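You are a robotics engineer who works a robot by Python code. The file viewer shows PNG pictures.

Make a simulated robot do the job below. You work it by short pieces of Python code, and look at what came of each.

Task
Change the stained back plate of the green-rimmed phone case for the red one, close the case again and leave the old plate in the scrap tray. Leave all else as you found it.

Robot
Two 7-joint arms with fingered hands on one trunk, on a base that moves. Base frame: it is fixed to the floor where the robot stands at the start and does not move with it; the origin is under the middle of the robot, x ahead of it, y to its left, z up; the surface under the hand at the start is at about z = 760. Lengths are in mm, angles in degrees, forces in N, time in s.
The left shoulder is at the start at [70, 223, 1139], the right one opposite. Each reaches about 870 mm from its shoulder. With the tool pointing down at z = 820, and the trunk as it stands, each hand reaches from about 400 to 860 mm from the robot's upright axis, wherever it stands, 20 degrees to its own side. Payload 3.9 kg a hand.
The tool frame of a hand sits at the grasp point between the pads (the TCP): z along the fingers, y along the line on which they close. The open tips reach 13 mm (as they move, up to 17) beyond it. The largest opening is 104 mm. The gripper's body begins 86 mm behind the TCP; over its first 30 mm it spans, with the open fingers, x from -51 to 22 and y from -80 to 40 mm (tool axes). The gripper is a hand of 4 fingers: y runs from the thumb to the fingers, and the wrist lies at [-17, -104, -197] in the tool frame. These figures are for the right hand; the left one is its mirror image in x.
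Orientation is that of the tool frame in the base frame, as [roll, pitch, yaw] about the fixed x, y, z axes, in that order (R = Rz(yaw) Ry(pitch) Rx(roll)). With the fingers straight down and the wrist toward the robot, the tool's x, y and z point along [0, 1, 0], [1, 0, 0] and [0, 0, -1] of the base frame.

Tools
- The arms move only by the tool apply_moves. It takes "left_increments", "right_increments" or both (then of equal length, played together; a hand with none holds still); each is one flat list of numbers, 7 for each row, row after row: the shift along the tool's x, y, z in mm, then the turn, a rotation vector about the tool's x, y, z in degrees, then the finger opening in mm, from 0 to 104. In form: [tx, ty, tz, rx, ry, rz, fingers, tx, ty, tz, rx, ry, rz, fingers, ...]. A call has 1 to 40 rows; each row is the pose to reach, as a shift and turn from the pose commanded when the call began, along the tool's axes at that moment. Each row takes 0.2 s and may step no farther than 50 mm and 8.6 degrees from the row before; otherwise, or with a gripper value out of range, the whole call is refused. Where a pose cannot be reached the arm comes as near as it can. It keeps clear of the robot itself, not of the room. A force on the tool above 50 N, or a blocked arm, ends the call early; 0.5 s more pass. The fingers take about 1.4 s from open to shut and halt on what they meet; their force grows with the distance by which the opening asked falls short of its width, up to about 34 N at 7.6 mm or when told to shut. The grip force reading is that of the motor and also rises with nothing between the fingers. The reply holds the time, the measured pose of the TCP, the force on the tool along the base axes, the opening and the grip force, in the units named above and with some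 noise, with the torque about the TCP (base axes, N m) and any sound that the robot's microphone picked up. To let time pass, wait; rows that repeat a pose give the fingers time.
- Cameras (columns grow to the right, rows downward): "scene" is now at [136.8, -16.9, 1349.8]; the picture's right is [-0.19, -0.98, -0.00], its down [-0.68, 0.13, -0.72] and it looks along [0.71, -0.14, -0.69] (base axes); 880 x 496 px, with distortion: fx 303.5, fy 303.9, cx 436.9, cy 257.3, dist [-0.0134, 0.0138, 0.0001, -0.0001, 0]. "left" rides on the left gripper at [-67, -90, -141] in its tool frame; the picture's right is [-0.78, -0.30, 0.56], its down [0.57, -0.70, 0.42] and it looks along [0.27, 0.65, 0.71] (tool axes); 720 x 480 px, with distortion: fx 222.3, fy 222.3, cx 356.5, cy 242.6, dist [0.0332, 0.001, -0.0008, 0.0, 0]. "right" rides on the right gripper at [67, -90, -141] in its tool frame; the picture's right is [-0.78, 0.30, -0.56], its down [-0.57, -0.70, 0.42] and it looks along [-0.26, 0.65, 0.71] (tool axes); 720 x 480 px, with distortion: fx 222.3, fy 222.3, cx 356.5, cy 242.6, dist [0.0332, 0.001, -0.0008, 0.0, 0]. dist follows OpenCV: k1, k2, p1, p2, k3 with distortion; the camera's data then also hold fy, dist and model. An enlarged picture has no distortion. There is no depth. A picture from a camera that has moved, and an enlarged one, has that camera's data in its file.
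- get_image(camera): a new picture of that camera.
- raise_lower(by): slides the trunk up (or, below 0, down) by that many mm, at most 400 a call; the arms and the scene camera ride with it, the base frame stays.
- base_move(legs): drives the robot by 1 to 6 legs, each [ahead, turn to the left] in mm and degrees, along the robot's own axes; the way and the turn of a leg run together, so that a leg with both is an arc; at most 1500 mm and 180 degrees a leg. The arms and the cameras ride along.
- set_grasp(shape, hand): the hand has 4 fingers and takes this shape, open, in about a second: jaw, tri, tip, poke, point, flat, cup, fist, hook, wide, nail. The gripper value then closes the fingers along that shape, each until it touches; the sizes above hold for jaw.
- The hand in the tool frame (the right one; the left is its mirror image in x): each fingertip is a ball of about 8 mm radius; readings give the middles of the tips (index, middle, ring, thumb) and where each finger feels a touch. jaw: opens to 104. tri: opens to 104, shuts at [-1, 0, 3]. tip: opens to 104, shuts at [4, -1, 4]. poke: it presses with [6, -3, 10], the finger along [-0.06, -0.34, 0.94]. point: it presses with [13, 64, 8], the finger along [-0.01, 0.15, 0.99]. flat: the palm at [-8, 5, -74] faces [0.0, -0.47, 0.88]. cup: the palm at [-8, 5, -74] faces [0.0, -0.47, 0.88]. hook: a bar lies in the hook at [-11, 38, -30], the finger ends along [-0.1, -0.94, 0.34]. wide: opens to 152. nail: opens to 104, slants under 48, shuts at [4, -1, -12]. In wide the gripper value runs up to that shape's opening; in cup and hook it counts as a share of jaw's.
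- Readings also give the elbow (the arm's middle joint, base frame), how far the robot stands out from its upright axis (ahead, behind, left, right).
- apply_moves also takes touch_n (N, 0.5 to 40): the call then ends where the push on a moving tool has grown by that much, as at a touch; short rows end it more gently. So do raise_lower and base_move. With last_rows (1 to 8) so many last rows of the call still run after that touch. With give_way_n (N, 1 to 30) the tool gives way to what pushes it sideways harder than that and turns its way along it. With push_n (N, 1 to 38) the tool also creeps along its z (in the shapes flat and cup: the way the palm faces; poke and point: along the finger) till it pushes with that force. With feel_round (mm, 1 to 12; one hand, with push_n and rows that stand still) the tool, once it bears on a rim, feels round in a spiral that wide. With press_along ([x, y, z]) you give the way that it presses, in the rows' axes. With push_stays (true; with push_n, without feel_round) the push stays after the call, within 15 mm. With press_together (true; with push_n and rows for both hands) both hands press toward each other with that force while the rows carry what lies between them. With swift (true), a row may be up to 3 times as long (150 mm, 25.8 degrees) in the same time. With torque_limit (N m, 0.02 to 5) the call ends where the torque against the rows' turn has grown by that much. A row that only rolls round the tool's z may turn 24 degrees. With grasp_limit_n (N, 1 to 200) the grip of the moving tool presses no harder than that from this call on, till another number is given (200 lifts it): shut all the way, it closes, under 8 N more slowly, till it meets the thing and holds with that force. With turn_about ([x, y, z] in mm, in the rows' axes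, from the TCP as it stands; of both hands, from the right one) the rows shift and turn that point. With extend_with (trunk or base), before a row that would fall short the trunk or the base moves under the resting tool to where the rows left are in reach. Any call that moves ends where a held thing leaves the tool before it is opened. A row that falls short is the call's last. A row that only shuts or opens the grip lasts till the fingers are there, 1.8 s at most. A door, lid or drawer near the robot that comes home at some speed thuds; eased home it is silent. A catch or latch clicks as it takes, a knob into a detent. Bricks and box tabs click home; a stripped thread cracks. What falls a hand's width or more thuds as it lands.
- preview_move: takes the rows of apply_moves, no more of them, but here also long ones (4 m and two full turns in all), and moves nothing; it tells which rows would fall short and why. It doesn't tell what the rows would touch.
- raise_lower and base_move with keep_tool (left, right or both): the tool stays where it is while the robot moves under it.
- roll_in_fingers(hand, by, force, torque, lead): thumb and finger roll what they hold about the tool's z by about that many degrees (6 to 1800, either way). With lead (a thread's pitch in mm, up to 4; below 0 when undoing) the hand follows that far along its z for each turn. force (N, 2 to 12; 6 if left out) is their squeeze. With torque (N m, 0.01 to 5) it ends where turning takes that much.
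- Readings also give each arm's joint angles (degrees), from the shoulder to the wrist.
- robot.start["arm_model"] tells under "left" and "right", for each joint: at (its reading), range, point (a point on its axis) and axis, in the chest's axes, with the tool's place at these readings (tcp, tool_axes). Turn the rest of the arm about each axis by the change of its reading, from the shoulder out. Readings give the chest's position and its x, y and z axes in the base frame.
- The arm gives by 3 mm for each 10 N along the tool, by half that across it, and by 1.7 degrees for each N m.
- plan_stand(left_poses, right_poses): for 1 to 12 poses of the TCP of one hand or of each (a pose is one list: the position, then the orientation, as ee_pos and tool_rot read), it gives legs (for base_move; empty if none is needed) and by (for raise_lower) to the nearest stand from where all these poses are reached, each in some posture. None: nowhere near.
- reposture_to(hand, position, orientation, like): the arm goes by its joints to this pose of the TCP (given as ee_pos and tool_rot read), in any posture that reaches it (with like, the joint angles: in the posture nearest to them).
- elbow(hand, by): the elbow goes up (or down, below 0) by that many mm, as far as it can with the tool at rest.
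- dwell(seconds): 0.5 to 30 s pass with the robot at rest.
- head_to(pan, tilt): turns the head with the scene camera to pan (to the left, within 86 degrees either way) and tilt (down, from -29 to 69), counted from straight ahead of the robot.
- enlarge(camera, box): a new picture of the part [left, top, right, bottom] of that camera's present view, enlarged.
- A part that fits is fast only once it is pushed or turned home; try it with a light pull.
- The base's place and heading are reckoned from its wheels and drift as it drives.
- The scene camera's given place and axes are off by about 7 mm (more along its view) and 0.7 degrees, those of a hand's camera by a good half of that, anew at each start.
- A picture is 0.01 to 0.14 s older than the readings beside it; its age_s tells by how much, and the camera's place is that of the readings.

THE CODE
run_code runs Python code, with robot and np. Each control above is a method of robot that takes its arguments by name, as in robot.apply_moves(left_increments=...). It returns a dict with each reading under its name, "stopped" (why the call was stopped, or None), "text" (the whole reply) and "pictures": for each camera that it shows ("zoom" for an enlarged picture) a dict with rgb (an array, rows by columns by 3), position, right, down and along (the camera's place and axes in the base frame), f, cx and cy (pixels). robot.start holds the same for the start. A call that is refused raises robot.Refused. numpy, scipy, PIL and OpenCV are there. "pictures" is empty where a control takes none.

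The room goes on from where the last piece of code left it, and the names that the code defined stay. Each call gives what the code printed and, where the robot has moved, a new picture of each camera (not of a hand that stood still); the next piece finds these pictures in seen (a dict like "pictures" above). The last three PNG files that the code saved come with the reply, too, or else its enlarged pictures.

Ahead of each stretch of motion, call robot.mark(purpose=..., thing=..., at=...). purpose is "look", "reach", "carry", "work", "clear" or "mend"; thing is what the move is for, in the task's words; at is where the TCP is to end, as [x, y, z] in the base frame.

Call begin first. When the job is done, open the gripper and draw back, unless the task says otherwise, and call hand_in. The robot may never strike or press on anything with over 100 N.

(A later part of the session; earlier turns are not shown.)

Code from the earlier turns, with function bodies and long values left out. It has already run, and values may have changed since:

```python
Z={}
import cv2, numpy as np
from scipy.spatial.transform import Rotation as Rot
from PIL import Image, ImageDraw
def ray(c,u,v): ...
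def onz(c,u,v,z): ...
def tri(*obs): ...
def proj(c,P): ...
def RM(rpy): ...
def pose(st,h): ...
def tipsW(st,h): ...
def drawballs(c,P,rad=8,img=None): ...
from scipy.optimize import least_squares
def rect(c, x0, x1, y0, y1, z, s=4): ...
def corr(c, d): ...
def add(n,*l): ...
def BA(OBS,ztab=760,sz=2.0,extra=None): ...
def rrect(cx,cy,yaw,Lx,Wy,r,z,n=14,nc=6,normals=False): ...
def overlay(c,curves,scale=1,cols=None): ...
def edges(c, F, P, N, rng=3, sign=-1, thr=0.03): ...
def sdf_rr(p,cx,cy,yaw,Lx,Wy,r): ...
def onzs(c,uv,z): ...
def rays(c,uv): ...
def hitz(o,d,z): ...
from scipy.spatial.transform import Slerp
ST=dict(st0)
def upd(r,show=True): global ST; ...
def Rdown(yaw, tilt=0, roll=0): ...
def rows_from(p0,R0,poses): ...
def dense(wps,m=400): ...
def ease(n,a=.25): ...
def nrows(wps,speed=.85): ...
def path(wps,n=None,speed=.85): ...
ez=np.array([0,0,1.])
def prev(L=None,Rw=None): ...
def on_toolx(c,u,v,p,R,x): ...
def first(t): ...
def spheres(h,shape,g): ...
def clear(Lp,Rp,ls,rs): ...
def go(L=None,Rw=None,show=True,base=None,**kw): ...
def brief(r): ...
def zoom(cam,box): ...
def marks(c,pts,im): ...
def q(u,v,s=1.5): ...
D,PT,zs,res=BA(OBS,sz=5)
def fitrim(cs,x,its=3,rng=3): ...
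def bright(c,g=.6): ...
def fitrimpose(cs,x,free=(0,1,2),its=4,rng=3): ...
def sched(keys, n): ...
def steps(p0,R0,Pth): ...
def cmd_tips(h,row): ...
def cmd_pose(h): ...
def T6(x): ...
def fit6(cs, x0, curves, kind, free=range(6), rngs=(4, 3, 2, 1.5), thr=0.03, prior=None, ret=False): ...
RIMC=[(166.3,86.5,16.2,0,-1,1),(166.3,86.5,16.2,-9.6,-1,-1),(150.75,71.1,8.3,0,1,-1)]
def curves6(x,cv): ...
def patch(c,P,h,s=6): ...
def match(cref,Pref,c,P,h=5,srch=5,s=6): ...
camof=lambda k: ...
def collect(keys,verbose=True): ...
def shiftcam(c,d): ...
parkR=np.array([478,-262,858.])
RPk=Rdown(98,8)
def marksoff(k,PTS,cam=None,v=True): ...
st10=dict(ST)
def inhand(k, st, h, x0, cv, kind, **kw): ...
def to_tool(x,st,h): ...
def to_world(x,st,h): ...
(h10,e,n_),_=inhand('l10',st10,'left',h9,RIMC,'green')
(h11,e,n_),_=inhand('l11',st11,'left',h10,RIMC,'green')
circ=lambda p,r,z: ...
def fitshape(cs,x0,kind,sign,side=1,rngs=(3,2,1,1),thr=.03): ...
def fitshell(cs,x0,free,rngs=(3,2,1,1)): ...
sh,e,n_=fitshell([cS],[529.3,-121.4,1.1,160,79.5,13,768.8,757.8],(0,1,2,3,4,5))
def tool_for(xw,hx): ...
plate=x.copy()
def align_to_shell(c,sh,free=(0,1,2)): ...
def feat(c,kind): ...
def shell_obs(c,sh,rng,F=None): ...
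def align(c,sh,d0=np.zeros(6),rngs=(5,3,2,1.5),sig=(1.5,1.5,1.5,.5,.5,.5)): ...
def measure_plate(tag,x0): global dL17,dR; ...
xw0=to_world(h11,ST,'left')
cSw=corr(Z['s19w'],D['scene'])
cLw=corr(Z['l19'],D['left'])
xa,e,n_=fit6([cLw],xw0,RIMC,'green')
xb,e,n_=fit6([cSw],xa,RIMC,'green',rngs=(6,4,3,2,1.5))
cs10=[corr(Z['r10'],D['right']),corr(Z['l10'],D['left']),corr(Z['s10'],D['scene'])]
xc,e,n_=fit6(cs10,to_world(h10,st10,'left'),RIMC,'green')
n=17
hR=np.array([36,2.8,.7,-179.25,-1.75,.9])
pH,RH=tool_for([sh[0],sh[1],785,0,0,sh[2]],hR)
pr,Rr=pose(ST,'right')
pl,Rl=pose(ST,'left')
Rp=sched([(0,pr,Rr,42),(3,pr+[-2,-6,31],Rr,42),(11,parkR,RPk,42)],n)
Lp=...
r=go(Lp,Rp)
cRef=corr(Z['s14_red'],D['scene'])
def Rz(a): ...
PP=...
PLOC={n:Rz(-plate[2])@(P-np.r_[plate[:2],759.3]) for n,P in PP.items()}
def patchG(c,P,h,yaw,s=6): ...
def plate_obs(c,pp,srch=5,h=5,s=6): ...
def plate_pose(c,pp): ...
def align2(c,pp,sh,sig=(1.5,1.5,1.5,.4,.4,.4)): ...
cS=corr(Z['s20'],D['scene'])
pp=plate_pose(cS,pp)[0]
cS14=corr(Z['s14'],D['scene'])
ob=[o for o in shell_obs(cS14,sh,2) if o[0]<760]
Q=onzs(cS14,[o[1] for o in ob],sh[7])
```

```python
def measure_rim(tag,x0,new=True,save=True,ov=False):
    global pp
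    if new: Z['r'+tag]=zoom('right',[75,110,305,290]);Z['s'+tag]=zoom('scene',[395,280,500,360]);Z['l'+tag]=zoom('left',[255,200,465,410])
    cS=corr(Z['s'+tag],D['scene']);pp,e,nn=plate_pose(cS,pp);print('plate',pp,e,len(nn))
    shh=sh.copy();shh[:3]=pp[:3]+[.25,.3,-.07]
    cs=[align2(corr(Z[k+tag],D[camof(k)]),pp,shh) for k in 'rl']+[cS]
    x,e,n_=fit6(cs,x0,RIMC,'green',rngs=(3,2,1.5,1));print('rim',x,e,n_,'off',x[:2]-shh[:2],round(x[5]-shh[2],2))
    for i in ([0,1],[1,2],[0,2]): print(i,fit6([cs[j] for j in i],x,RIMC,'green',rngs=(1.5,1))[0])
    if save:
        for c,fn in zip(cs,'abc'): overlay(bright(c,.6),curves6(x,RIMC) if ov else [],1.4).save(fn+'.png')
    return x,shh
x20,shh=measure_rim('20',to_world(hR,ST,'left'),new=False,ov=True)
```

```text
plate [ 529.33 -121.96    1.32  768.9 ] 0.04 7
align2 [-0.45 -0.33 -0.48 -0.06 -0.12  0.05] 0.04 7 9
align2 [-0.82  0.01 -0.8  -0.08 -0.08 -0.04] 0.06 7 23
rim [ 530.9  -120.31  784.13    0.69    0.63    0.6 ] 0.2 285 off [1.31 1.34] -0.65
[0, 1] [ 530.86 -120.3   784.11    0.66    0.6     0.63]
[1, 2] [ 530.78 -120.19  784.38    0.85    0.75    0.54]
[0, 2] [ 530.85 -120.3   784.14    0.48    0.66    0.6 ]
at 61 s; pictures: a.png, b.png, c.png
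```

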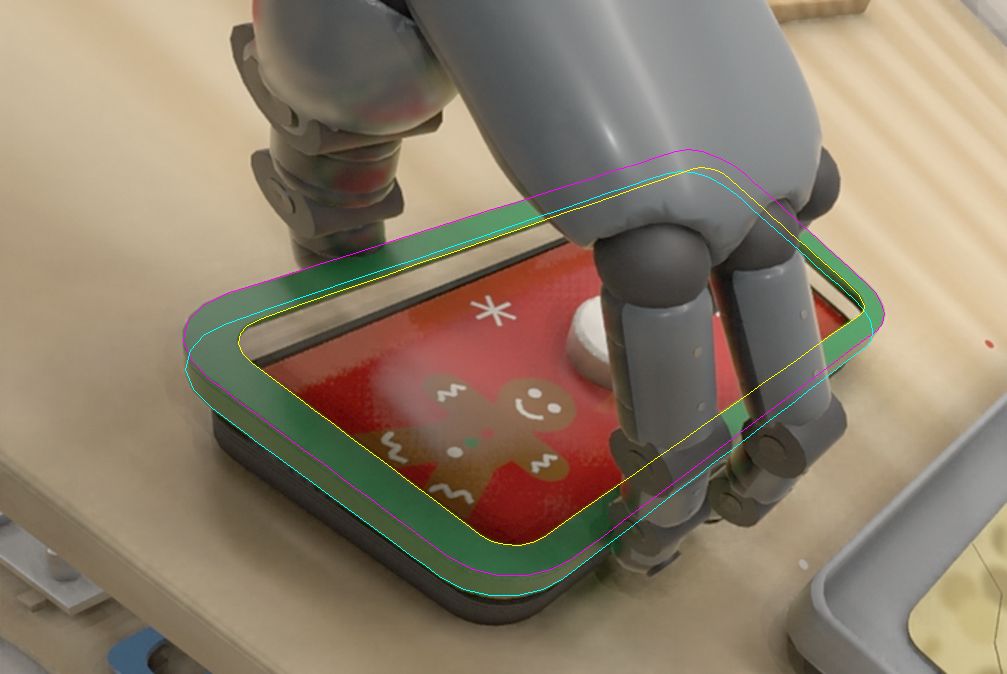

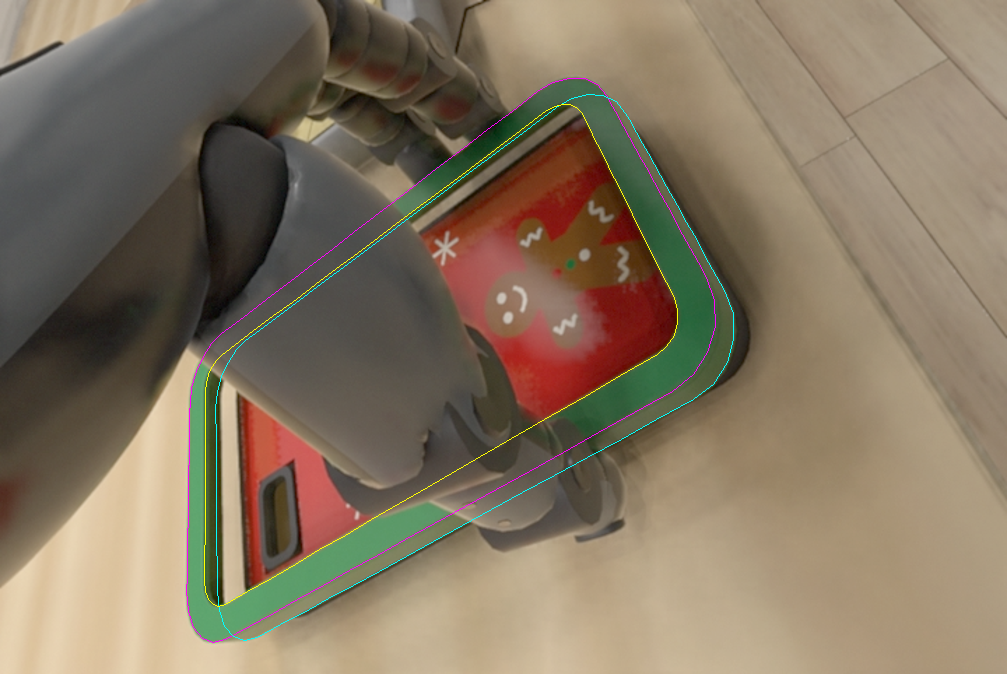

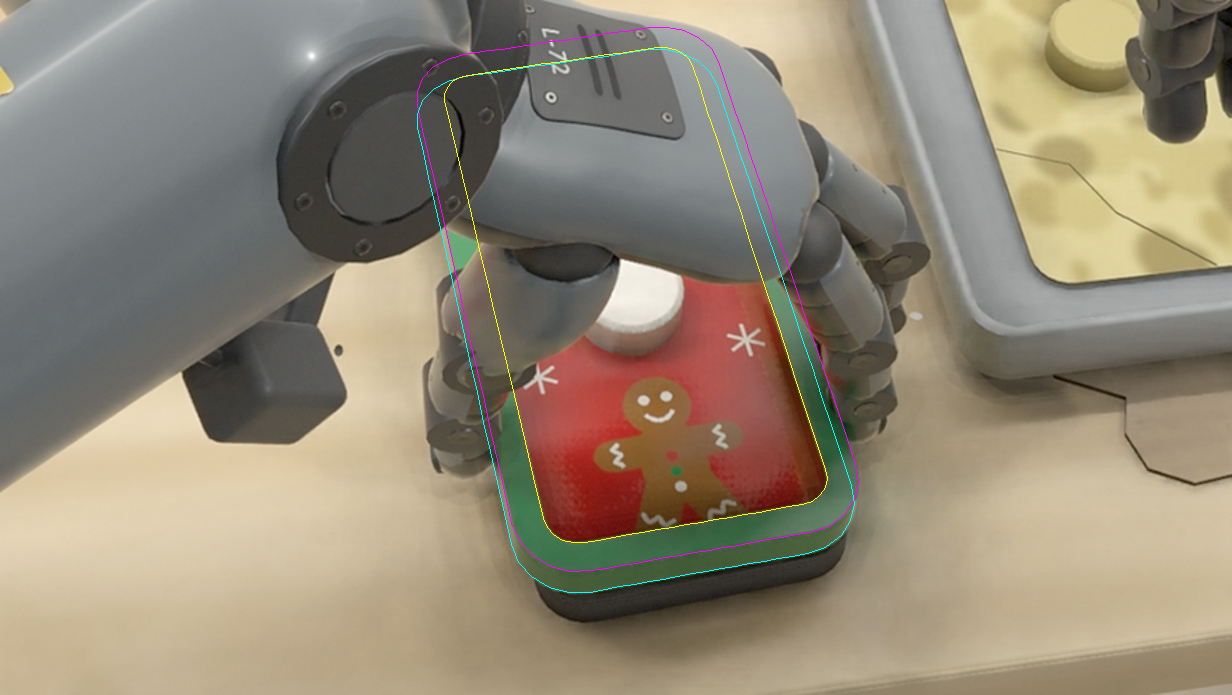

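```python
def retarget(h,xnow,xgoal):
    p,R=pose(ST,h);a,A=T6(xnow);b,B=T6(xgoal);M=B@A.T
    return b+M@(p-a),M@R
goal=np.r_[shh[:2],779.8,0,0,shh[2]]
p1,R1=retarget('left',x20,goal);pl,Rl=pose(ST,'left');print(p1-pl)
r=go([(pl+(p1-pl)*[.7,.7,.5],Slerp([0,1],Rot.from_matrix([Rl,R1]))(.7).as_matrix(),0),(p1,R1,0)],show=False);print(ST['left_ee_pos'],ST['left_tool_rot'],ST['left_contact_force'])
x21,shh=measure_rim('21',goal)
```

```text
[-1.3  -1.79 -4.76]
[492.1, -122.8, 780.6] [178.6, -2.6, 2.9] [-0.2, -0.1, -1.3]
plate [ 529.3  -121.92    1.33  768.9 ] 0.02 7
align2 [-0.26 -0.22 -0.35 -0.03 -0.17  0.05] 0.05 7 37
align2 [-2.26  0.63 -2.91 -0.22  0.77 -0.02] 0.14 6 40
rim [ 528.81 -120.88  781.38    0.13   -0.75    2.41] 0.31 266 off [-0.73  0.74] 1.15
[0, 1] [ 528.81 -120.89  781.36    0.12   -0.76    2.43]
[1, 2] [ 528.4  -120.47  782.13    0.48   -0.52    2.35]
[0, 2] [ 528.87 -120.93  781.18   -0.41   -0.66    2.36]
at 62 s; pictures: scene, left, a.png, b.png, c.png
```

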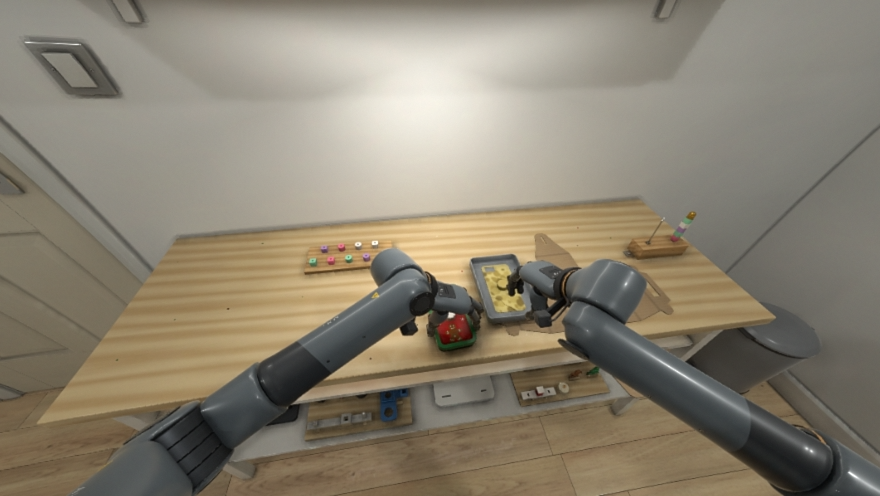

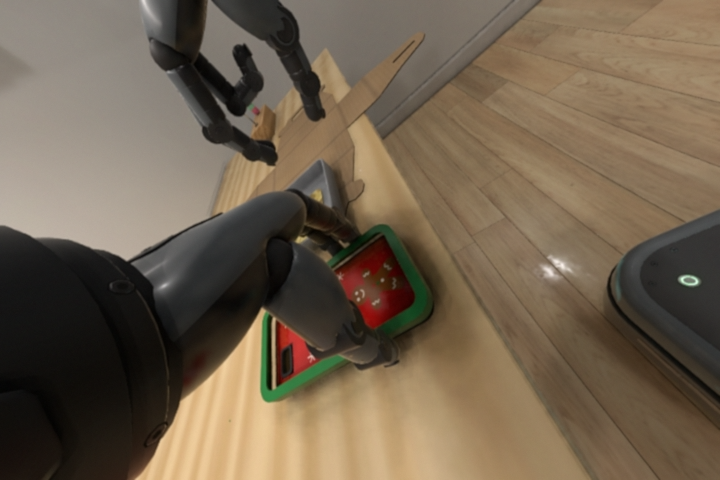

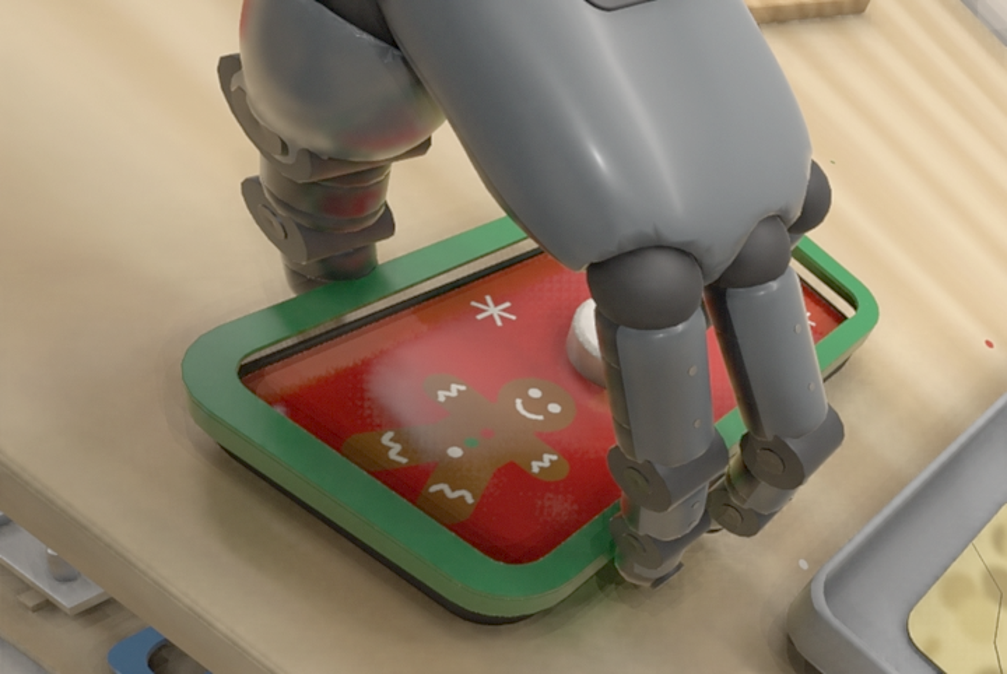

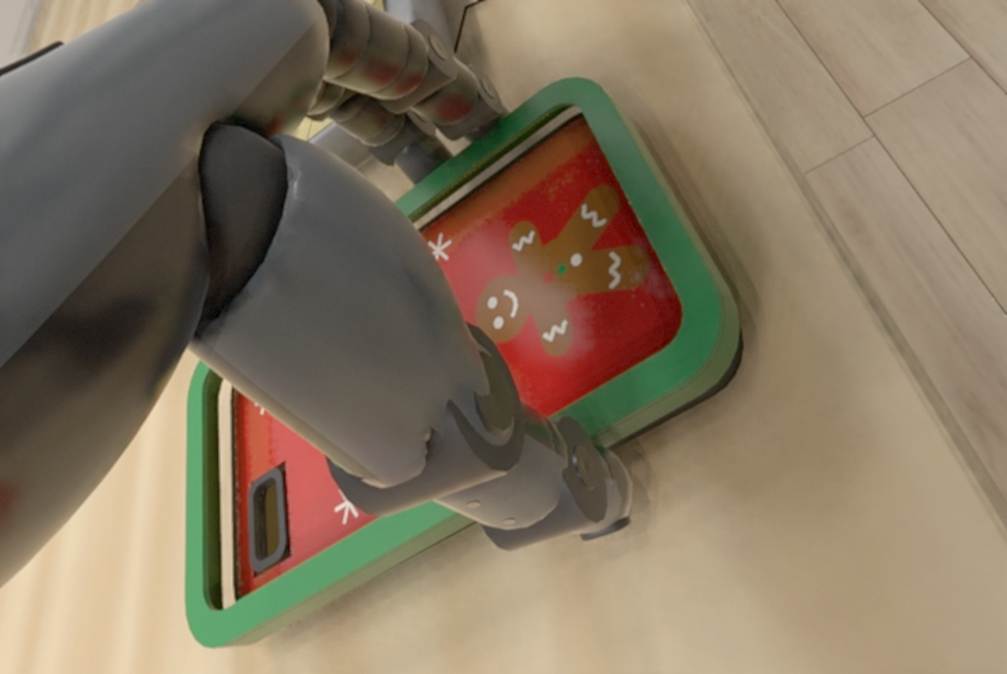

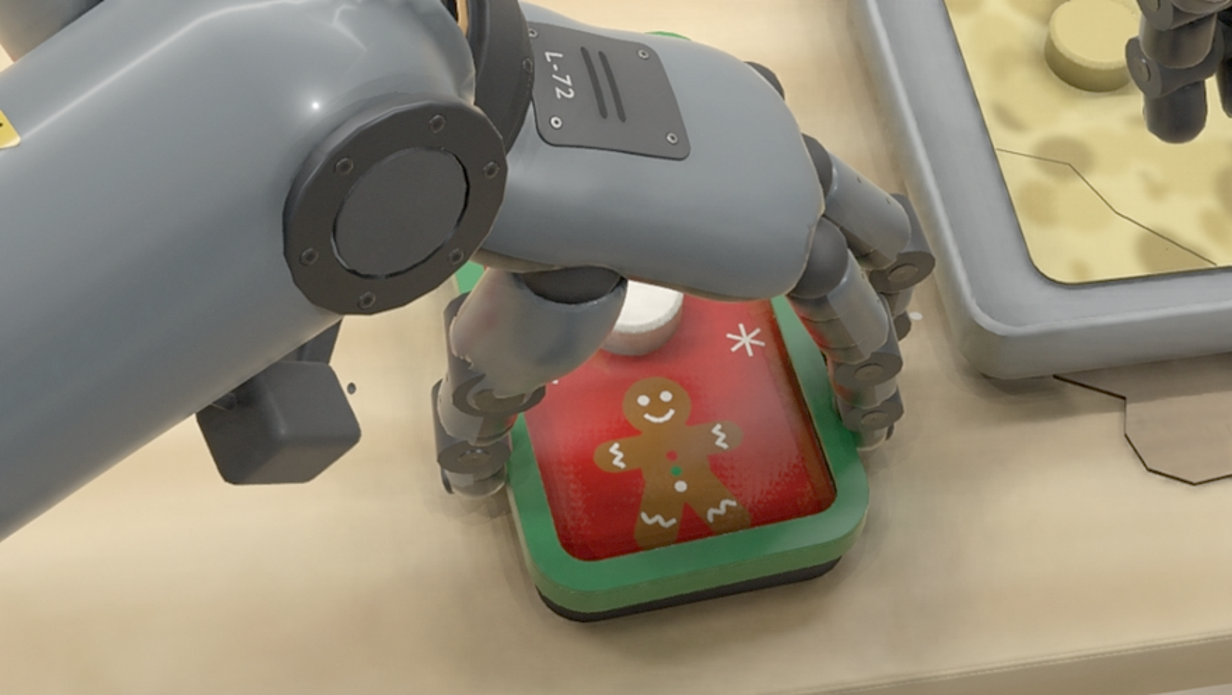

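```python
goal=np.r_[shh[:2],780.0,x21[3]*.3,x21[4]*.3,shh[2]+.3]
p1,R1=retarget('left',x21,goal);pl,Rl=pose(ST,'left');print(p1-pl)
r=go([(p1,R1,0)],show=False);print(ST['left_ee_pos'],ST['left_tool_rot'],ST['left_contact_force'])
x22,shh=measure_rim('22',goal)
```

```text
[ 0.7  -0.2  -1.05]
[493.2, -121.8, 779.0] [178.2, -1.9, 2.0] [0.0, 1.0, -0.6]
plate [ 529.35 -121.88    1.33  768.9 ] 0.02 7
align2 [-0.41 -0.39 -0.38 -0.06 -0.13  0.05] 0.05 7 10
align2 [-4.21 -0.09 -4.23 -0.11  1.27 -0.12] 0.23 6 37
rim [ 529.79 -121.92  779.11   -0.67    0.88    1.31] 0.29 268 off [ 0.19 -0.34] 0.04
[0, 1] [ 529.76 -121.95  779.08   -0.68    0.83    1.29]
[1, 2] [ 529.04 -121.25  780.25    0.15    1.31    1.22]
[0, 2] [ 529.92 -121.99  779.01   -0.99    0.84    1.31]
at 62 s; pictures: scene, a.png, b.png, c.png
```

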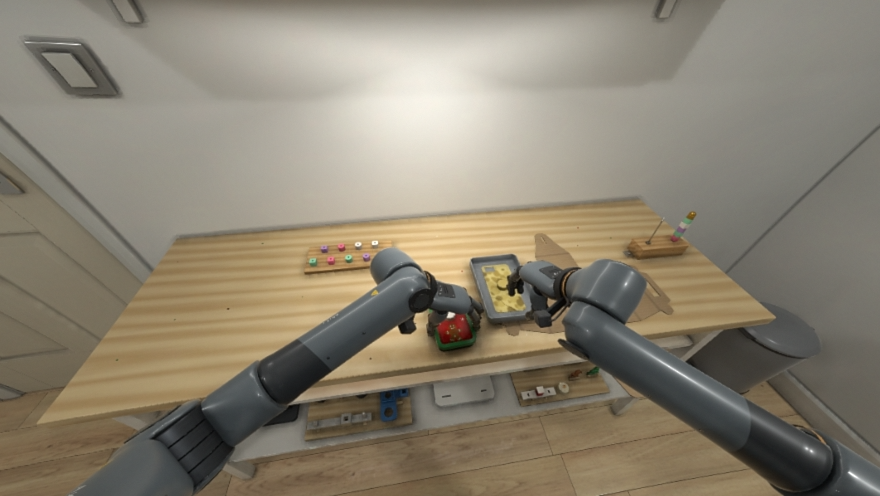

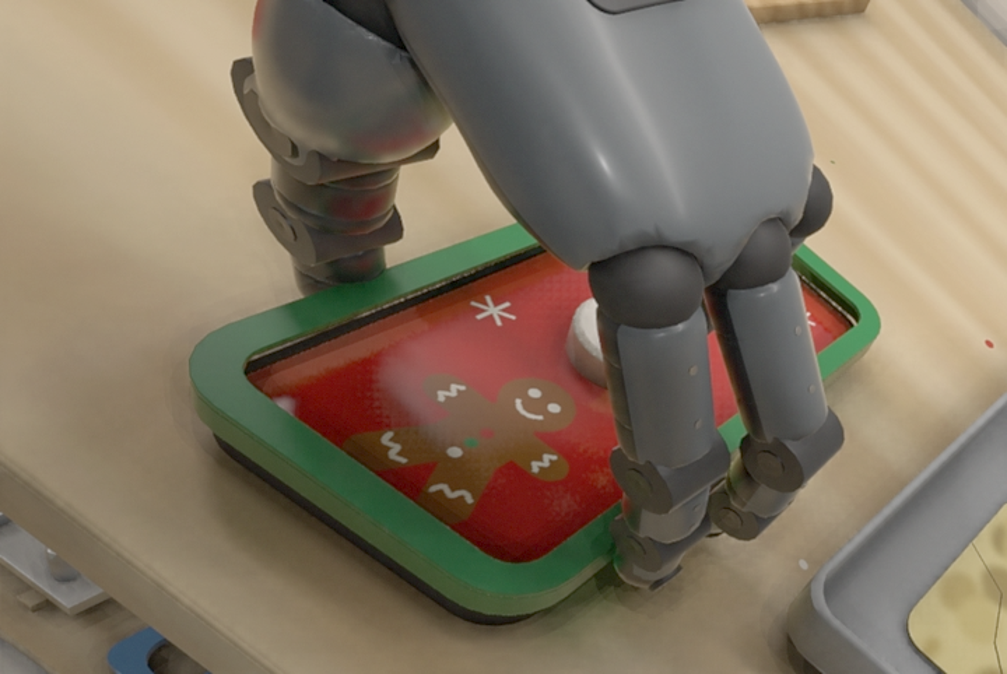

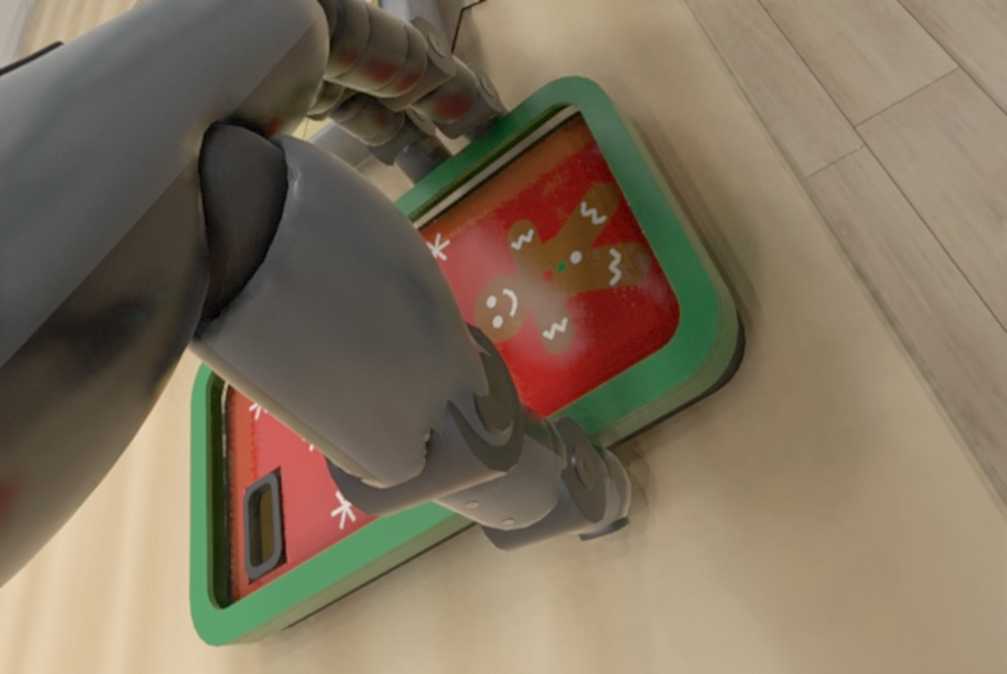

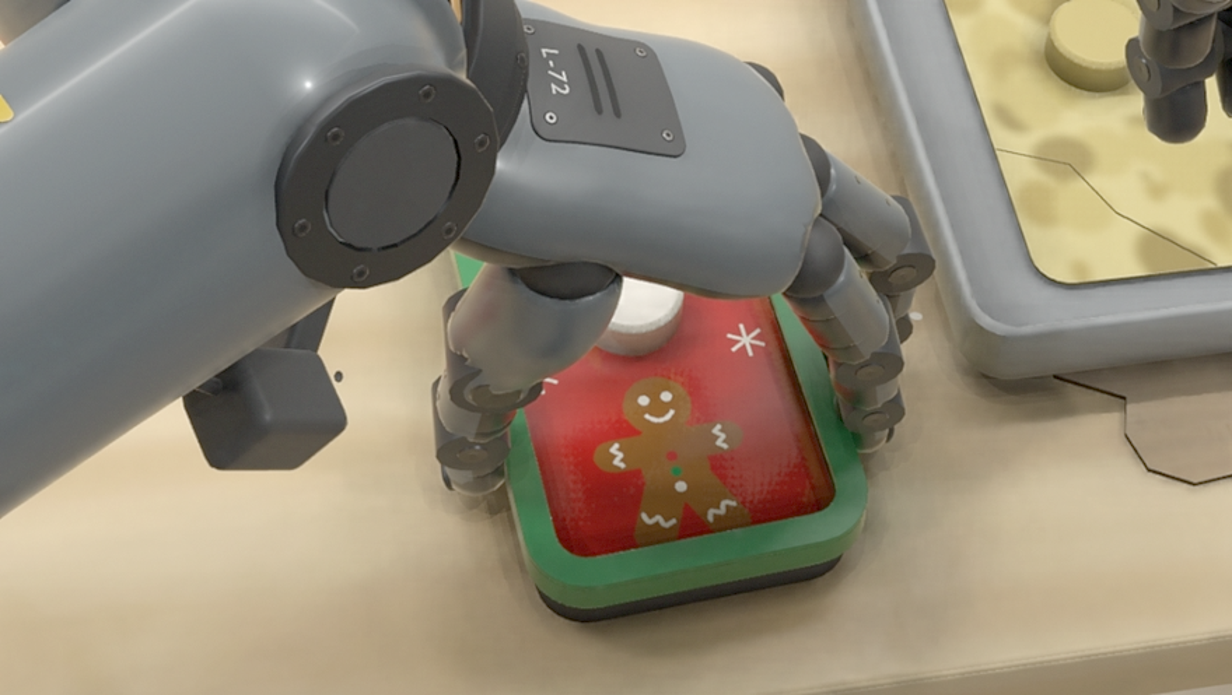

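```python
pl,Rl=pose(ST,'left')
r=go([(pl+[0,.1,-dz],Rl,0) for dz in (1,2,3.5,5,6.5,8,9,10,11)],touch_n=4.5);print(np.array(ST['left_ee_pos'])-pl)
x23,shh=measure_rim('23',x22+[0,0,ST['left_ee_pos'][2]-pl[2],0,0,0])
```

```text
time: 64.5
left_ee_pos: [493.5, -122.6, 773.8]
left_tool_rot: [178.5, -2.0, 1.9]
left_contact_force: [0.2, 0.1, 0.8]
left_wrist_torque: [0.05, 0.02, 0.01]
left_grip_width: 82.8
left_grip_force: 7.6
left_fingertips: [[-11.7, 47.9, 5.4], [11.5, 49.7, 4.3], [29.9, -5.0, -64.2], [0.2, -48.8, 2.8]]
left_touch: [[-11.4, 43.4, -0.1], [10.9, 43.5, 4.6], -, [-1.1, -44.2, 0.1]]
left_joint angles: [40.5, 18.3, -53.1, 95.4, 57.6, -64.7, -24.8]
right_ee_pos: [476.3, -261.2, 858.4]
right_tool_rot: [171.9, 0.0, 97.9]
right_contact_force: [-0.2, -0.4, -0.3]
right_wrist_torque: [0.0, -0.02, 0.0]
right_grip_width: 42.1
right_grip_force: 0.1
right_fingertips: [[8.8, 28.8, 4.1], [-10.6, 28.9, 4.0], [-30.5, -7.0, -53.6], [-0.3, -30.0, 2.6]]
right_joint angles: [-11.9, 57.9, -11.7, 139.0, 24.7, -62.0, 39.5]
left joints allow a turn about the tool's z of: [100.0, -90.0]
chest position: [1.0, -0.6, 1136.9]
stopped in row 8 (left hand): the force on the tool changed by as much as was asked; the commanded pose now lies on the row's line, as far along as the tool got
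[ 0.3 -0.8 -5.2]
plate [ 529.36 -122.36    1.41  768.9 ] 0.02 7
align2 [-3.07  0.12  0.75  0.09  0.21  0.07] 0.3 8 23
align2 [ 1.01  0.26  0.05 -0.2  -0.14  0.13] 0.06 7 32
rim [ 529.73 -122.62  773.44   -0.31    0.02    1.48] 0.21 276 off [ 0.12 -0.56] 0.14
[0, 1] [ 529.73 -122.62  773.5    -0.31    0.07    1.49]
[1, 2] [ 529.66 -122.65  773.47   -0.23   -0.04    1.48]
[0, 2] [ 529.96 -122.31  772.95   -0.8     0.07    1.54]
at 65 s; pictures: scene, left, a.png, b.png, c.png
```

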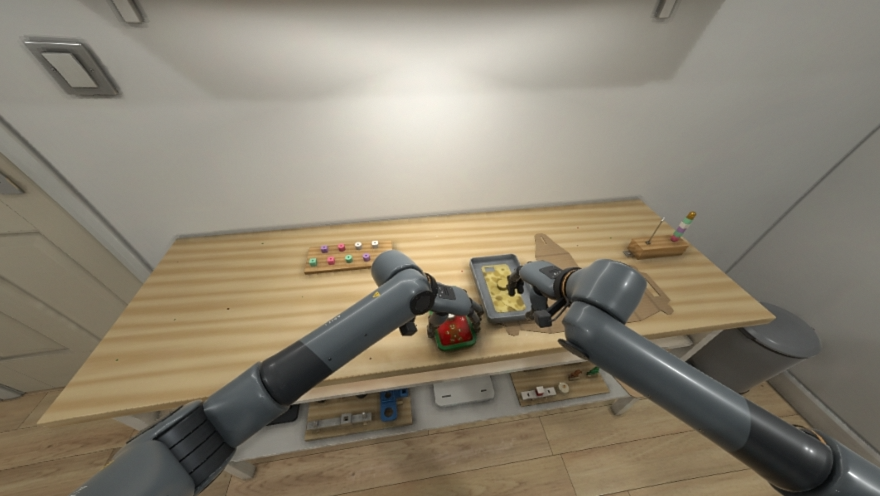

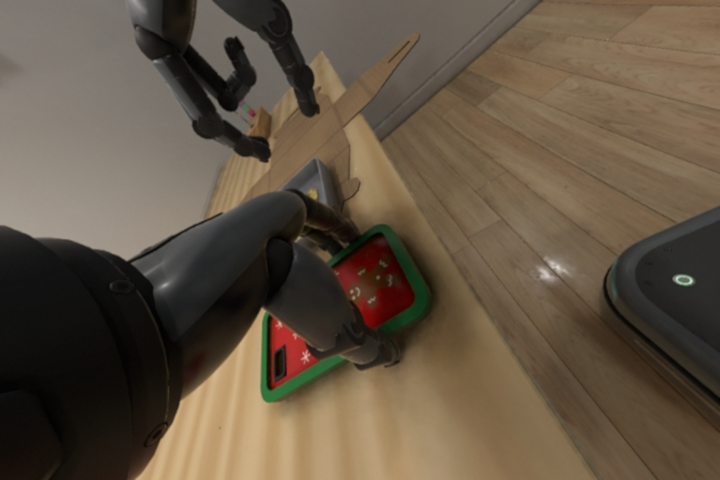

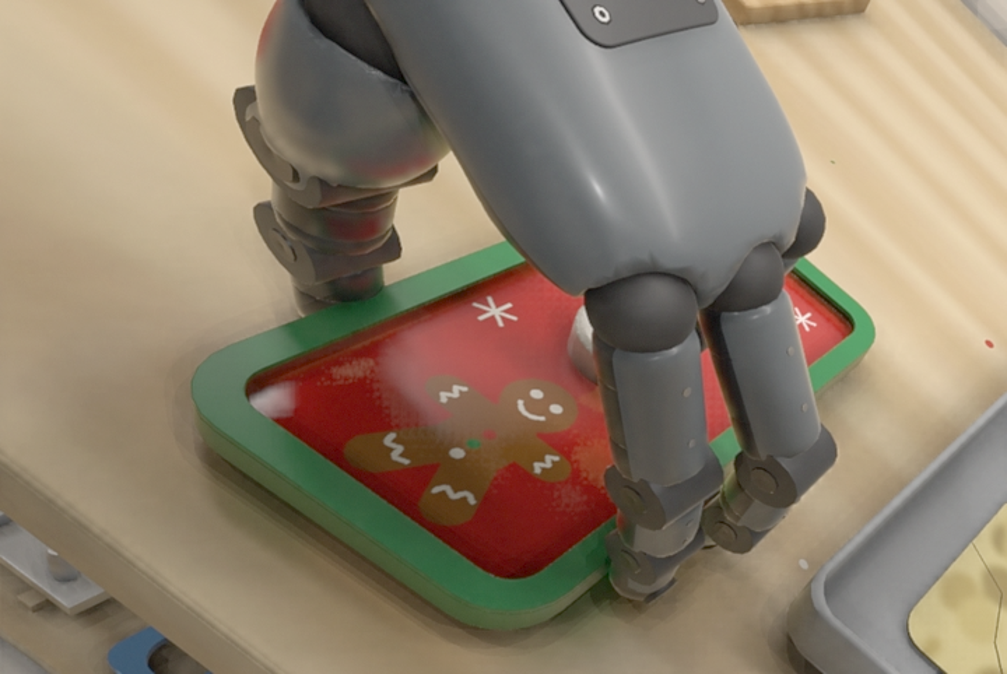

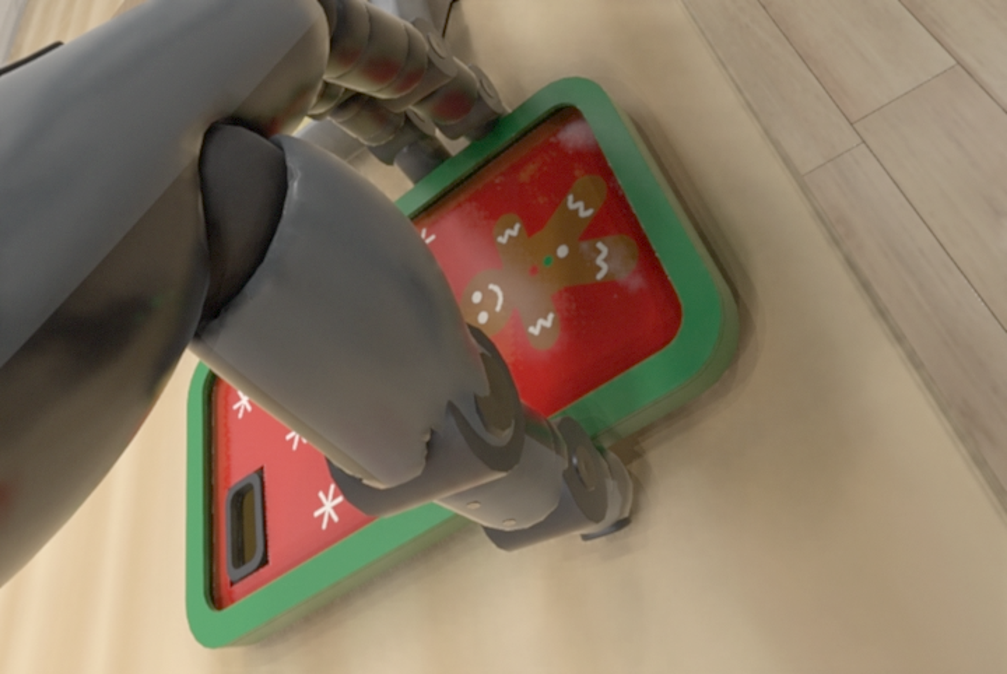

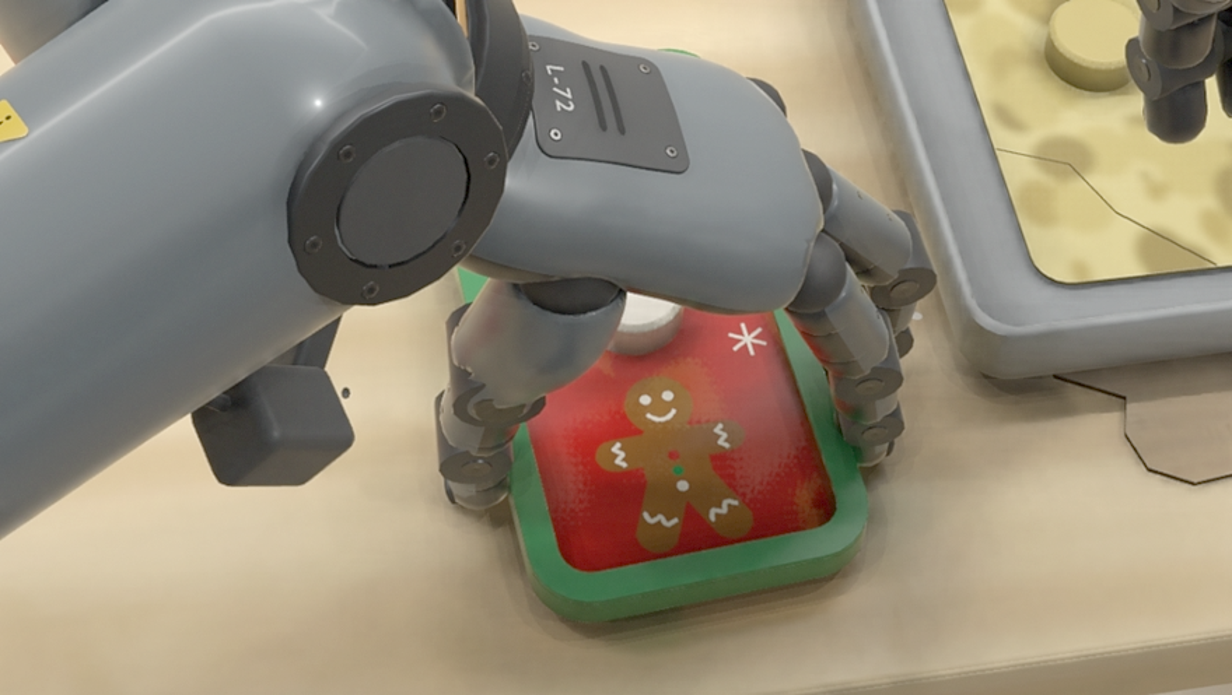

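```python
pl,Rl=pose(ST,'left');st23=dict(ST)
# where the rim's middle lies in the arm's own readings (rim is at [36,2.8] in the tool frame)
cen=pl+Rl@[36,1.2,0];RPr=Rdown(1.6,1.0);pPr=np.r_[cen[:2],792.0];print(pPr)
robot.mark(purpose='reach',thing='green rim, to press it home',at=[float(pPr[0]),float(pPr[1]),786.5])
Lp=[(pl,Rl,95),(pl+[0,0,1.5],Rl,95)]+sched([(0,pl+[0,0,1.5],Rl,95),(2,pl+[3,0,17],Rl,95),(4,pl+[18,0,22],RPr,76),(7,pPr,RPr,65)],8)
r=go(Lp);print(r['stopped'])
x24,shh=measure_rim('24',x23)
T=tipsW(ST,'left')[[0,1,3]];p,R=T6(x24);print((T-p)@R)
```

```text
[ 529.5  -122.61  792.  ]
time: 67.8
left_ee_pos: [528.0, -122.2, 790.1]
left_tool_rot: [178.7, 0.2, 1.4]
left_contact_force: [0.7, -0.3, 0.3]
left_wrist_torque: [-0.02, -0.01, 0.01]
left_grip_width: 67.4
left_grip_force: 3.4
left_fingertips: [[-10.9, 42.8, 3.2], [11.4, 40.8, 3.9], [30.2, -6.9, -52.8], [0.2, -42.8, 3.3]]
left_joint angles: [46.5, 16.0, -49.8, 86.7, 64.7, -67.3, -29.3]
right_ee_pos: [476.4, -261.3, 858.4]
right_tool_rot: [171.9, 0.0, 97.9]
right_contact_force: [0.3, -0.3, 0.6]
right_wrist_torque: [-0.01, 0.0, 0.0]
right_grip_width: 42.1
right_grip_force: 0.1
right_fingertips: [[8.8, 28.8, 4.1], [-10.6, 28.9, 4.0], [-30.5, -7.0, -53.6], [-0.3, -30.0, 2.6]]
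right_joint angles: [-11.9, 57.9, -11.7, 139.0, 24.7, -62.0, 39.5]
left joints allow a turn about the tool's z of: [60.0, -110.0]
chest position: [1.1, -0.6, 1136.9]
None
plate [ 529.41 -122.36    1.44  768.9 ] 0.04 10
align2 [-2.12  0.37  0.27  0.09  0.07  0.16] 0.13 10 14
align2 [-0.32  0.86  0.28 -0.27  0.22 -0.02] 0.2 8 18
rim [ 529.81 -122.43  770.44   -0.11   -0.09    1.28] 0.13 264 off [ 0.16 -0.37] -0.1
[0, 1] [ 529.85 -122.42  770.47   -0.23   -0.09    1.24]
[1, 2] [ 529.51 -122.26  770.86    0.47   -0.05    1.39]
[0, 2] [ 530.05 -122.39  770.07   -0.23   -0.14    1.19]
[[-12.6  -42.65  17.41]
 [  9.7  -40.62  16.55]
 [ -1.69  42.95  15.47]]
at 68 s; pictures: scene, left, a.png, b.png, c.png
```

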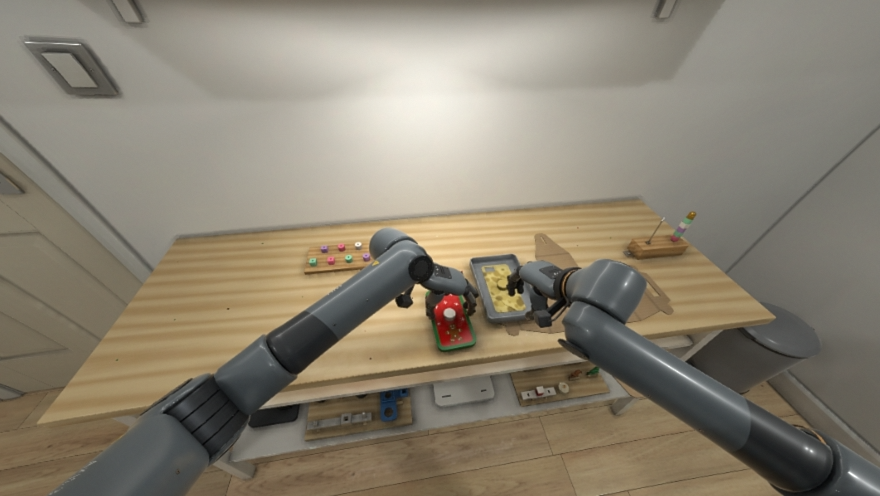

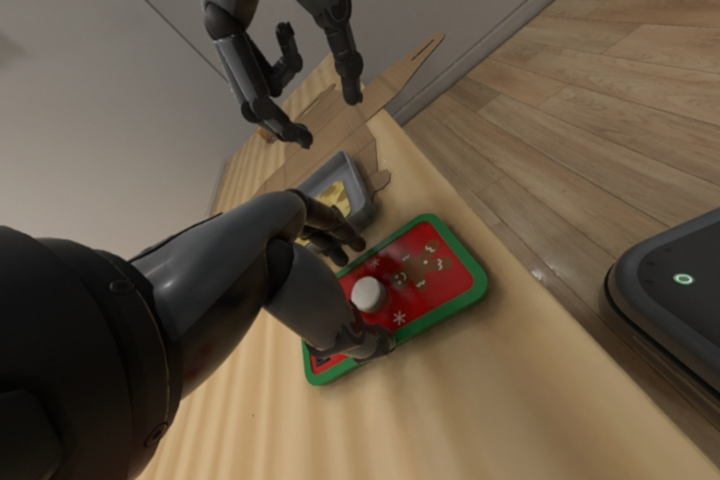

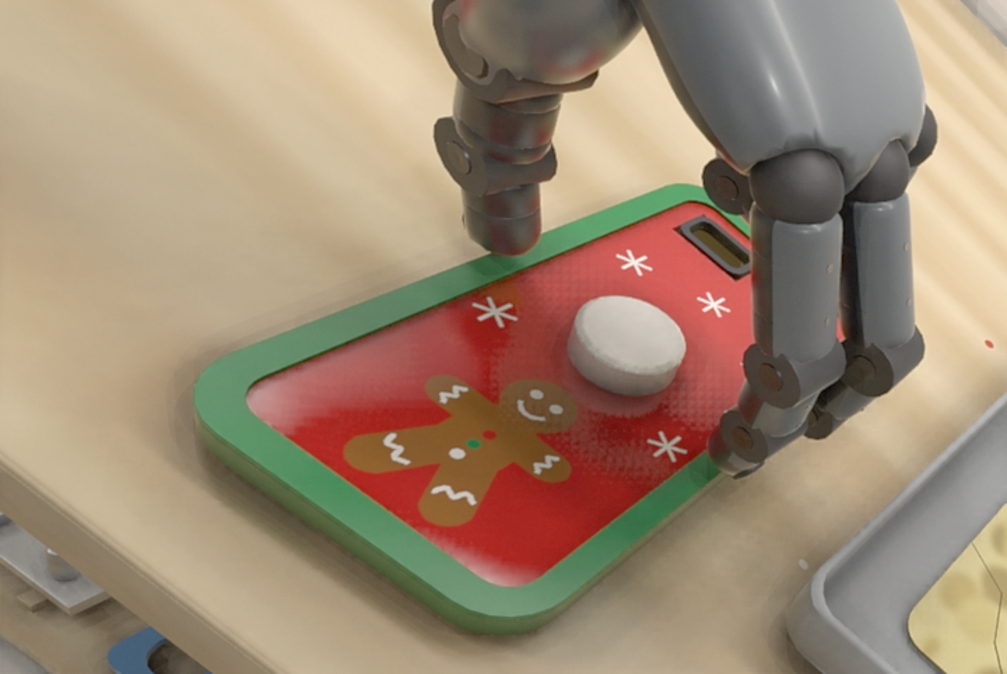

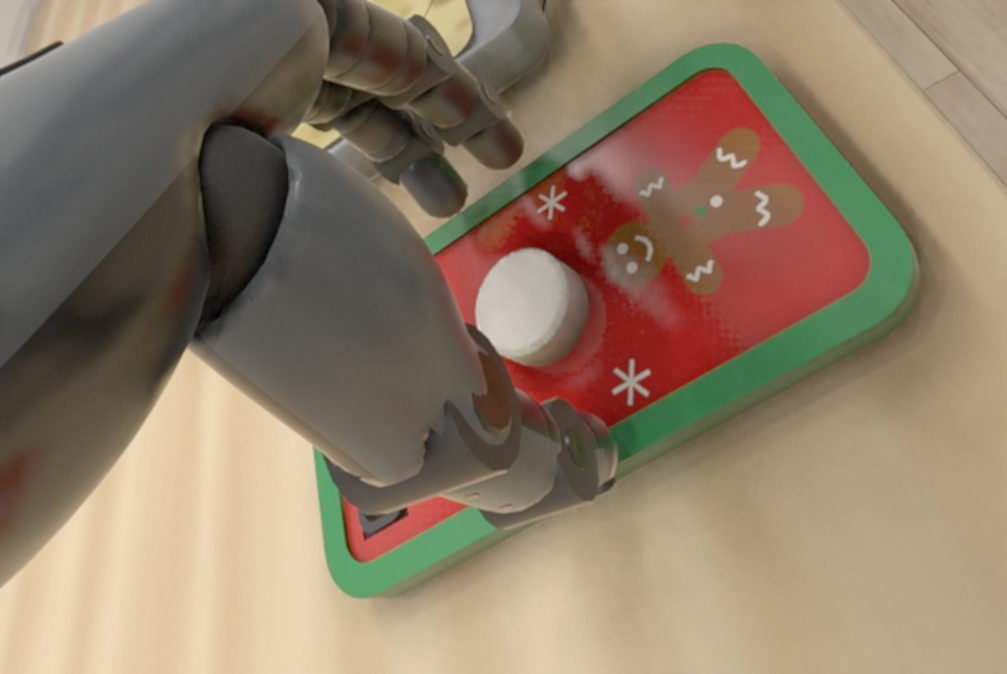

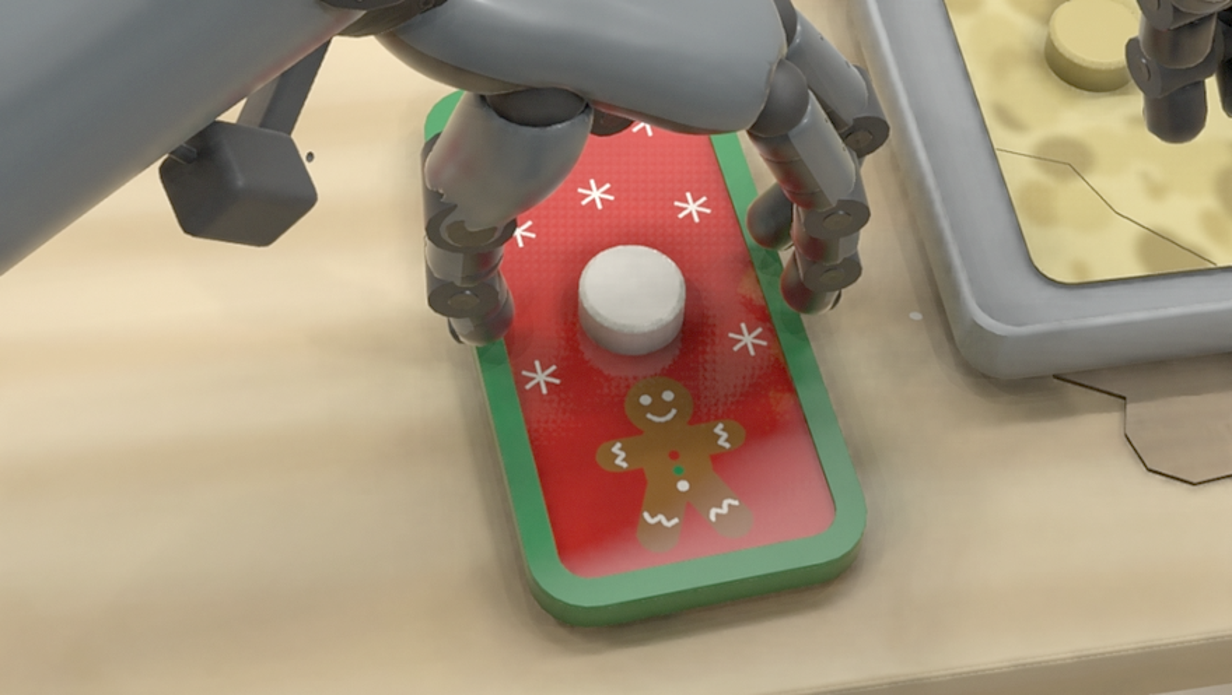

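```python
cS=corr(Z['s24'],D['scene']);cR_=corr(corr(Z['r24'],D['right']),np.array([-.4,-.35,-.4,-.06,-.13,.05]));cL_=align2(corr(Z['l24'],D['left']),pp,shh)
Q=lambda u,v:q(u,v,1.4)
for n,ob in [('thumb',[(cR_,*Q(501,219)),(cS,*Q(483,312))]),('index',[(cR_,*Q(738,446)),(cL_,*Q(495,140)),(cS,*Q(808,285))]),('middle',[(cL_,*Q(438,188)),(cS,*Q(773,221))])]:
    P,e=tri(*ob);print(n,(P-p)@R,e)
```

```text
align2 [-0.32  0.86  0.28 -0.27  0.22 -0.02] 0.2 8 18
thumb [-3.99 40.77 16.15] [0.3, 0.3]
index [-13.12 -44.02  15.76] [0.1, 0.6, 0.5]
middle [  7.87 -40.33  17.39] [0.7, 0.7]
at 68 s; pictures: none, as the robot has not moved
```

```python
pl,Rl=pose(ST,'left')
robot.mark(purpose='work',thing='green rim, pressed home on the case',at=[float(pl[0]+2),float(pl[1]+1),783.])
t=pl+[2,.9,-6]
r=go([(pl+[1,.5,-2],Rl,61),(pl+[2,.9,-4],Rl,61),(t,Rl,61)],grasp_limit_n=200,show=False);print(ST['left_ee_pos'],ST['left_contact_force'],ST['left_grip_width'],ST['left_fingertips'])
pl,Rl=pose(ST,'left')
r=go([(pl,Rl,61)]*8,push_n=28);print(r['stopped'])
Z['r25']=zoom('right',[75,110,305,290]);Z['s25']=zoom('scene',[395,280,500,360]);Z['l25']=zoom('left',[280,200,490,410])
for k,fn in zip(('r25','l25','s25'),'abc'): Image.fromarray(bright(Z[k])['rgb']).save(fn+'.png')
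```

```text
[529.7, -121.1, 784.7] [-0.1, 0.4, 0.4] 51.4 [[-9.8, 35.5, 4.4], [11.8, 34.3, 3.2], [30.7, -7.0, -54.5], [-1.4, -29.3, 3.8]]
time: 71.0
left_ee_pos: [530.2, -122.7, 781.4]
left_tool_rot: [176.4, -0.4, 1.5]
left_contact_force: [-2.8, 8.1, 28.5]
left_mean force: [-1.25, 4.58, 21.33]
left_wrist_torque: [-0.98, 0.01, -0.11]
left_grip_width: 60.4
left_grip_force: 0.1
left_fingertips: [[-10.0, 36.8, 4.3], [11.1, 38.3, 4.1], [29.3, -7.1, -54.1], [-0.1, -39.2, 2.9]]
left_touch: [[-15.2, 40.2, 12.3], [10.1, 36.5, 11.3], -, [0.0, -33.0, 6.5]]
left_joint angles: [45.3, 15.6, -49.5, 85.1, 65.3, -64.6, -32.1]
right_ee_pos: [473.0, -259.9, 858.7]
right_tool_rot: [171.8, 0.1, 97.9]
right_contact_force: [0.3, -1.1, 0.2]
right_mean force: [-0.11, 0.08, -0.05]
right_wrist_torque: [0.0, 0.03, -0.03]
right_grip_width: 42.1
right_grip_force: 0.1
right_fingertips: [[8.8, 28.8, 4.1], [-10.6, 28.9, 4.0], [-30.5, -7.0, -53.6], [-0.3, -30.0, 2.6]]
right_joint angles: [-11.9, 57.9, -11.8, 138.9, 24.6, -61.9, 39.5]
left joints allow a turn about the tool's z of: [60.0, -100.0]
chest position: [-3.8, 2.4, 1136.1]
None
at 71 s; pictures: scene, left, a.png, b.png, c.png
```

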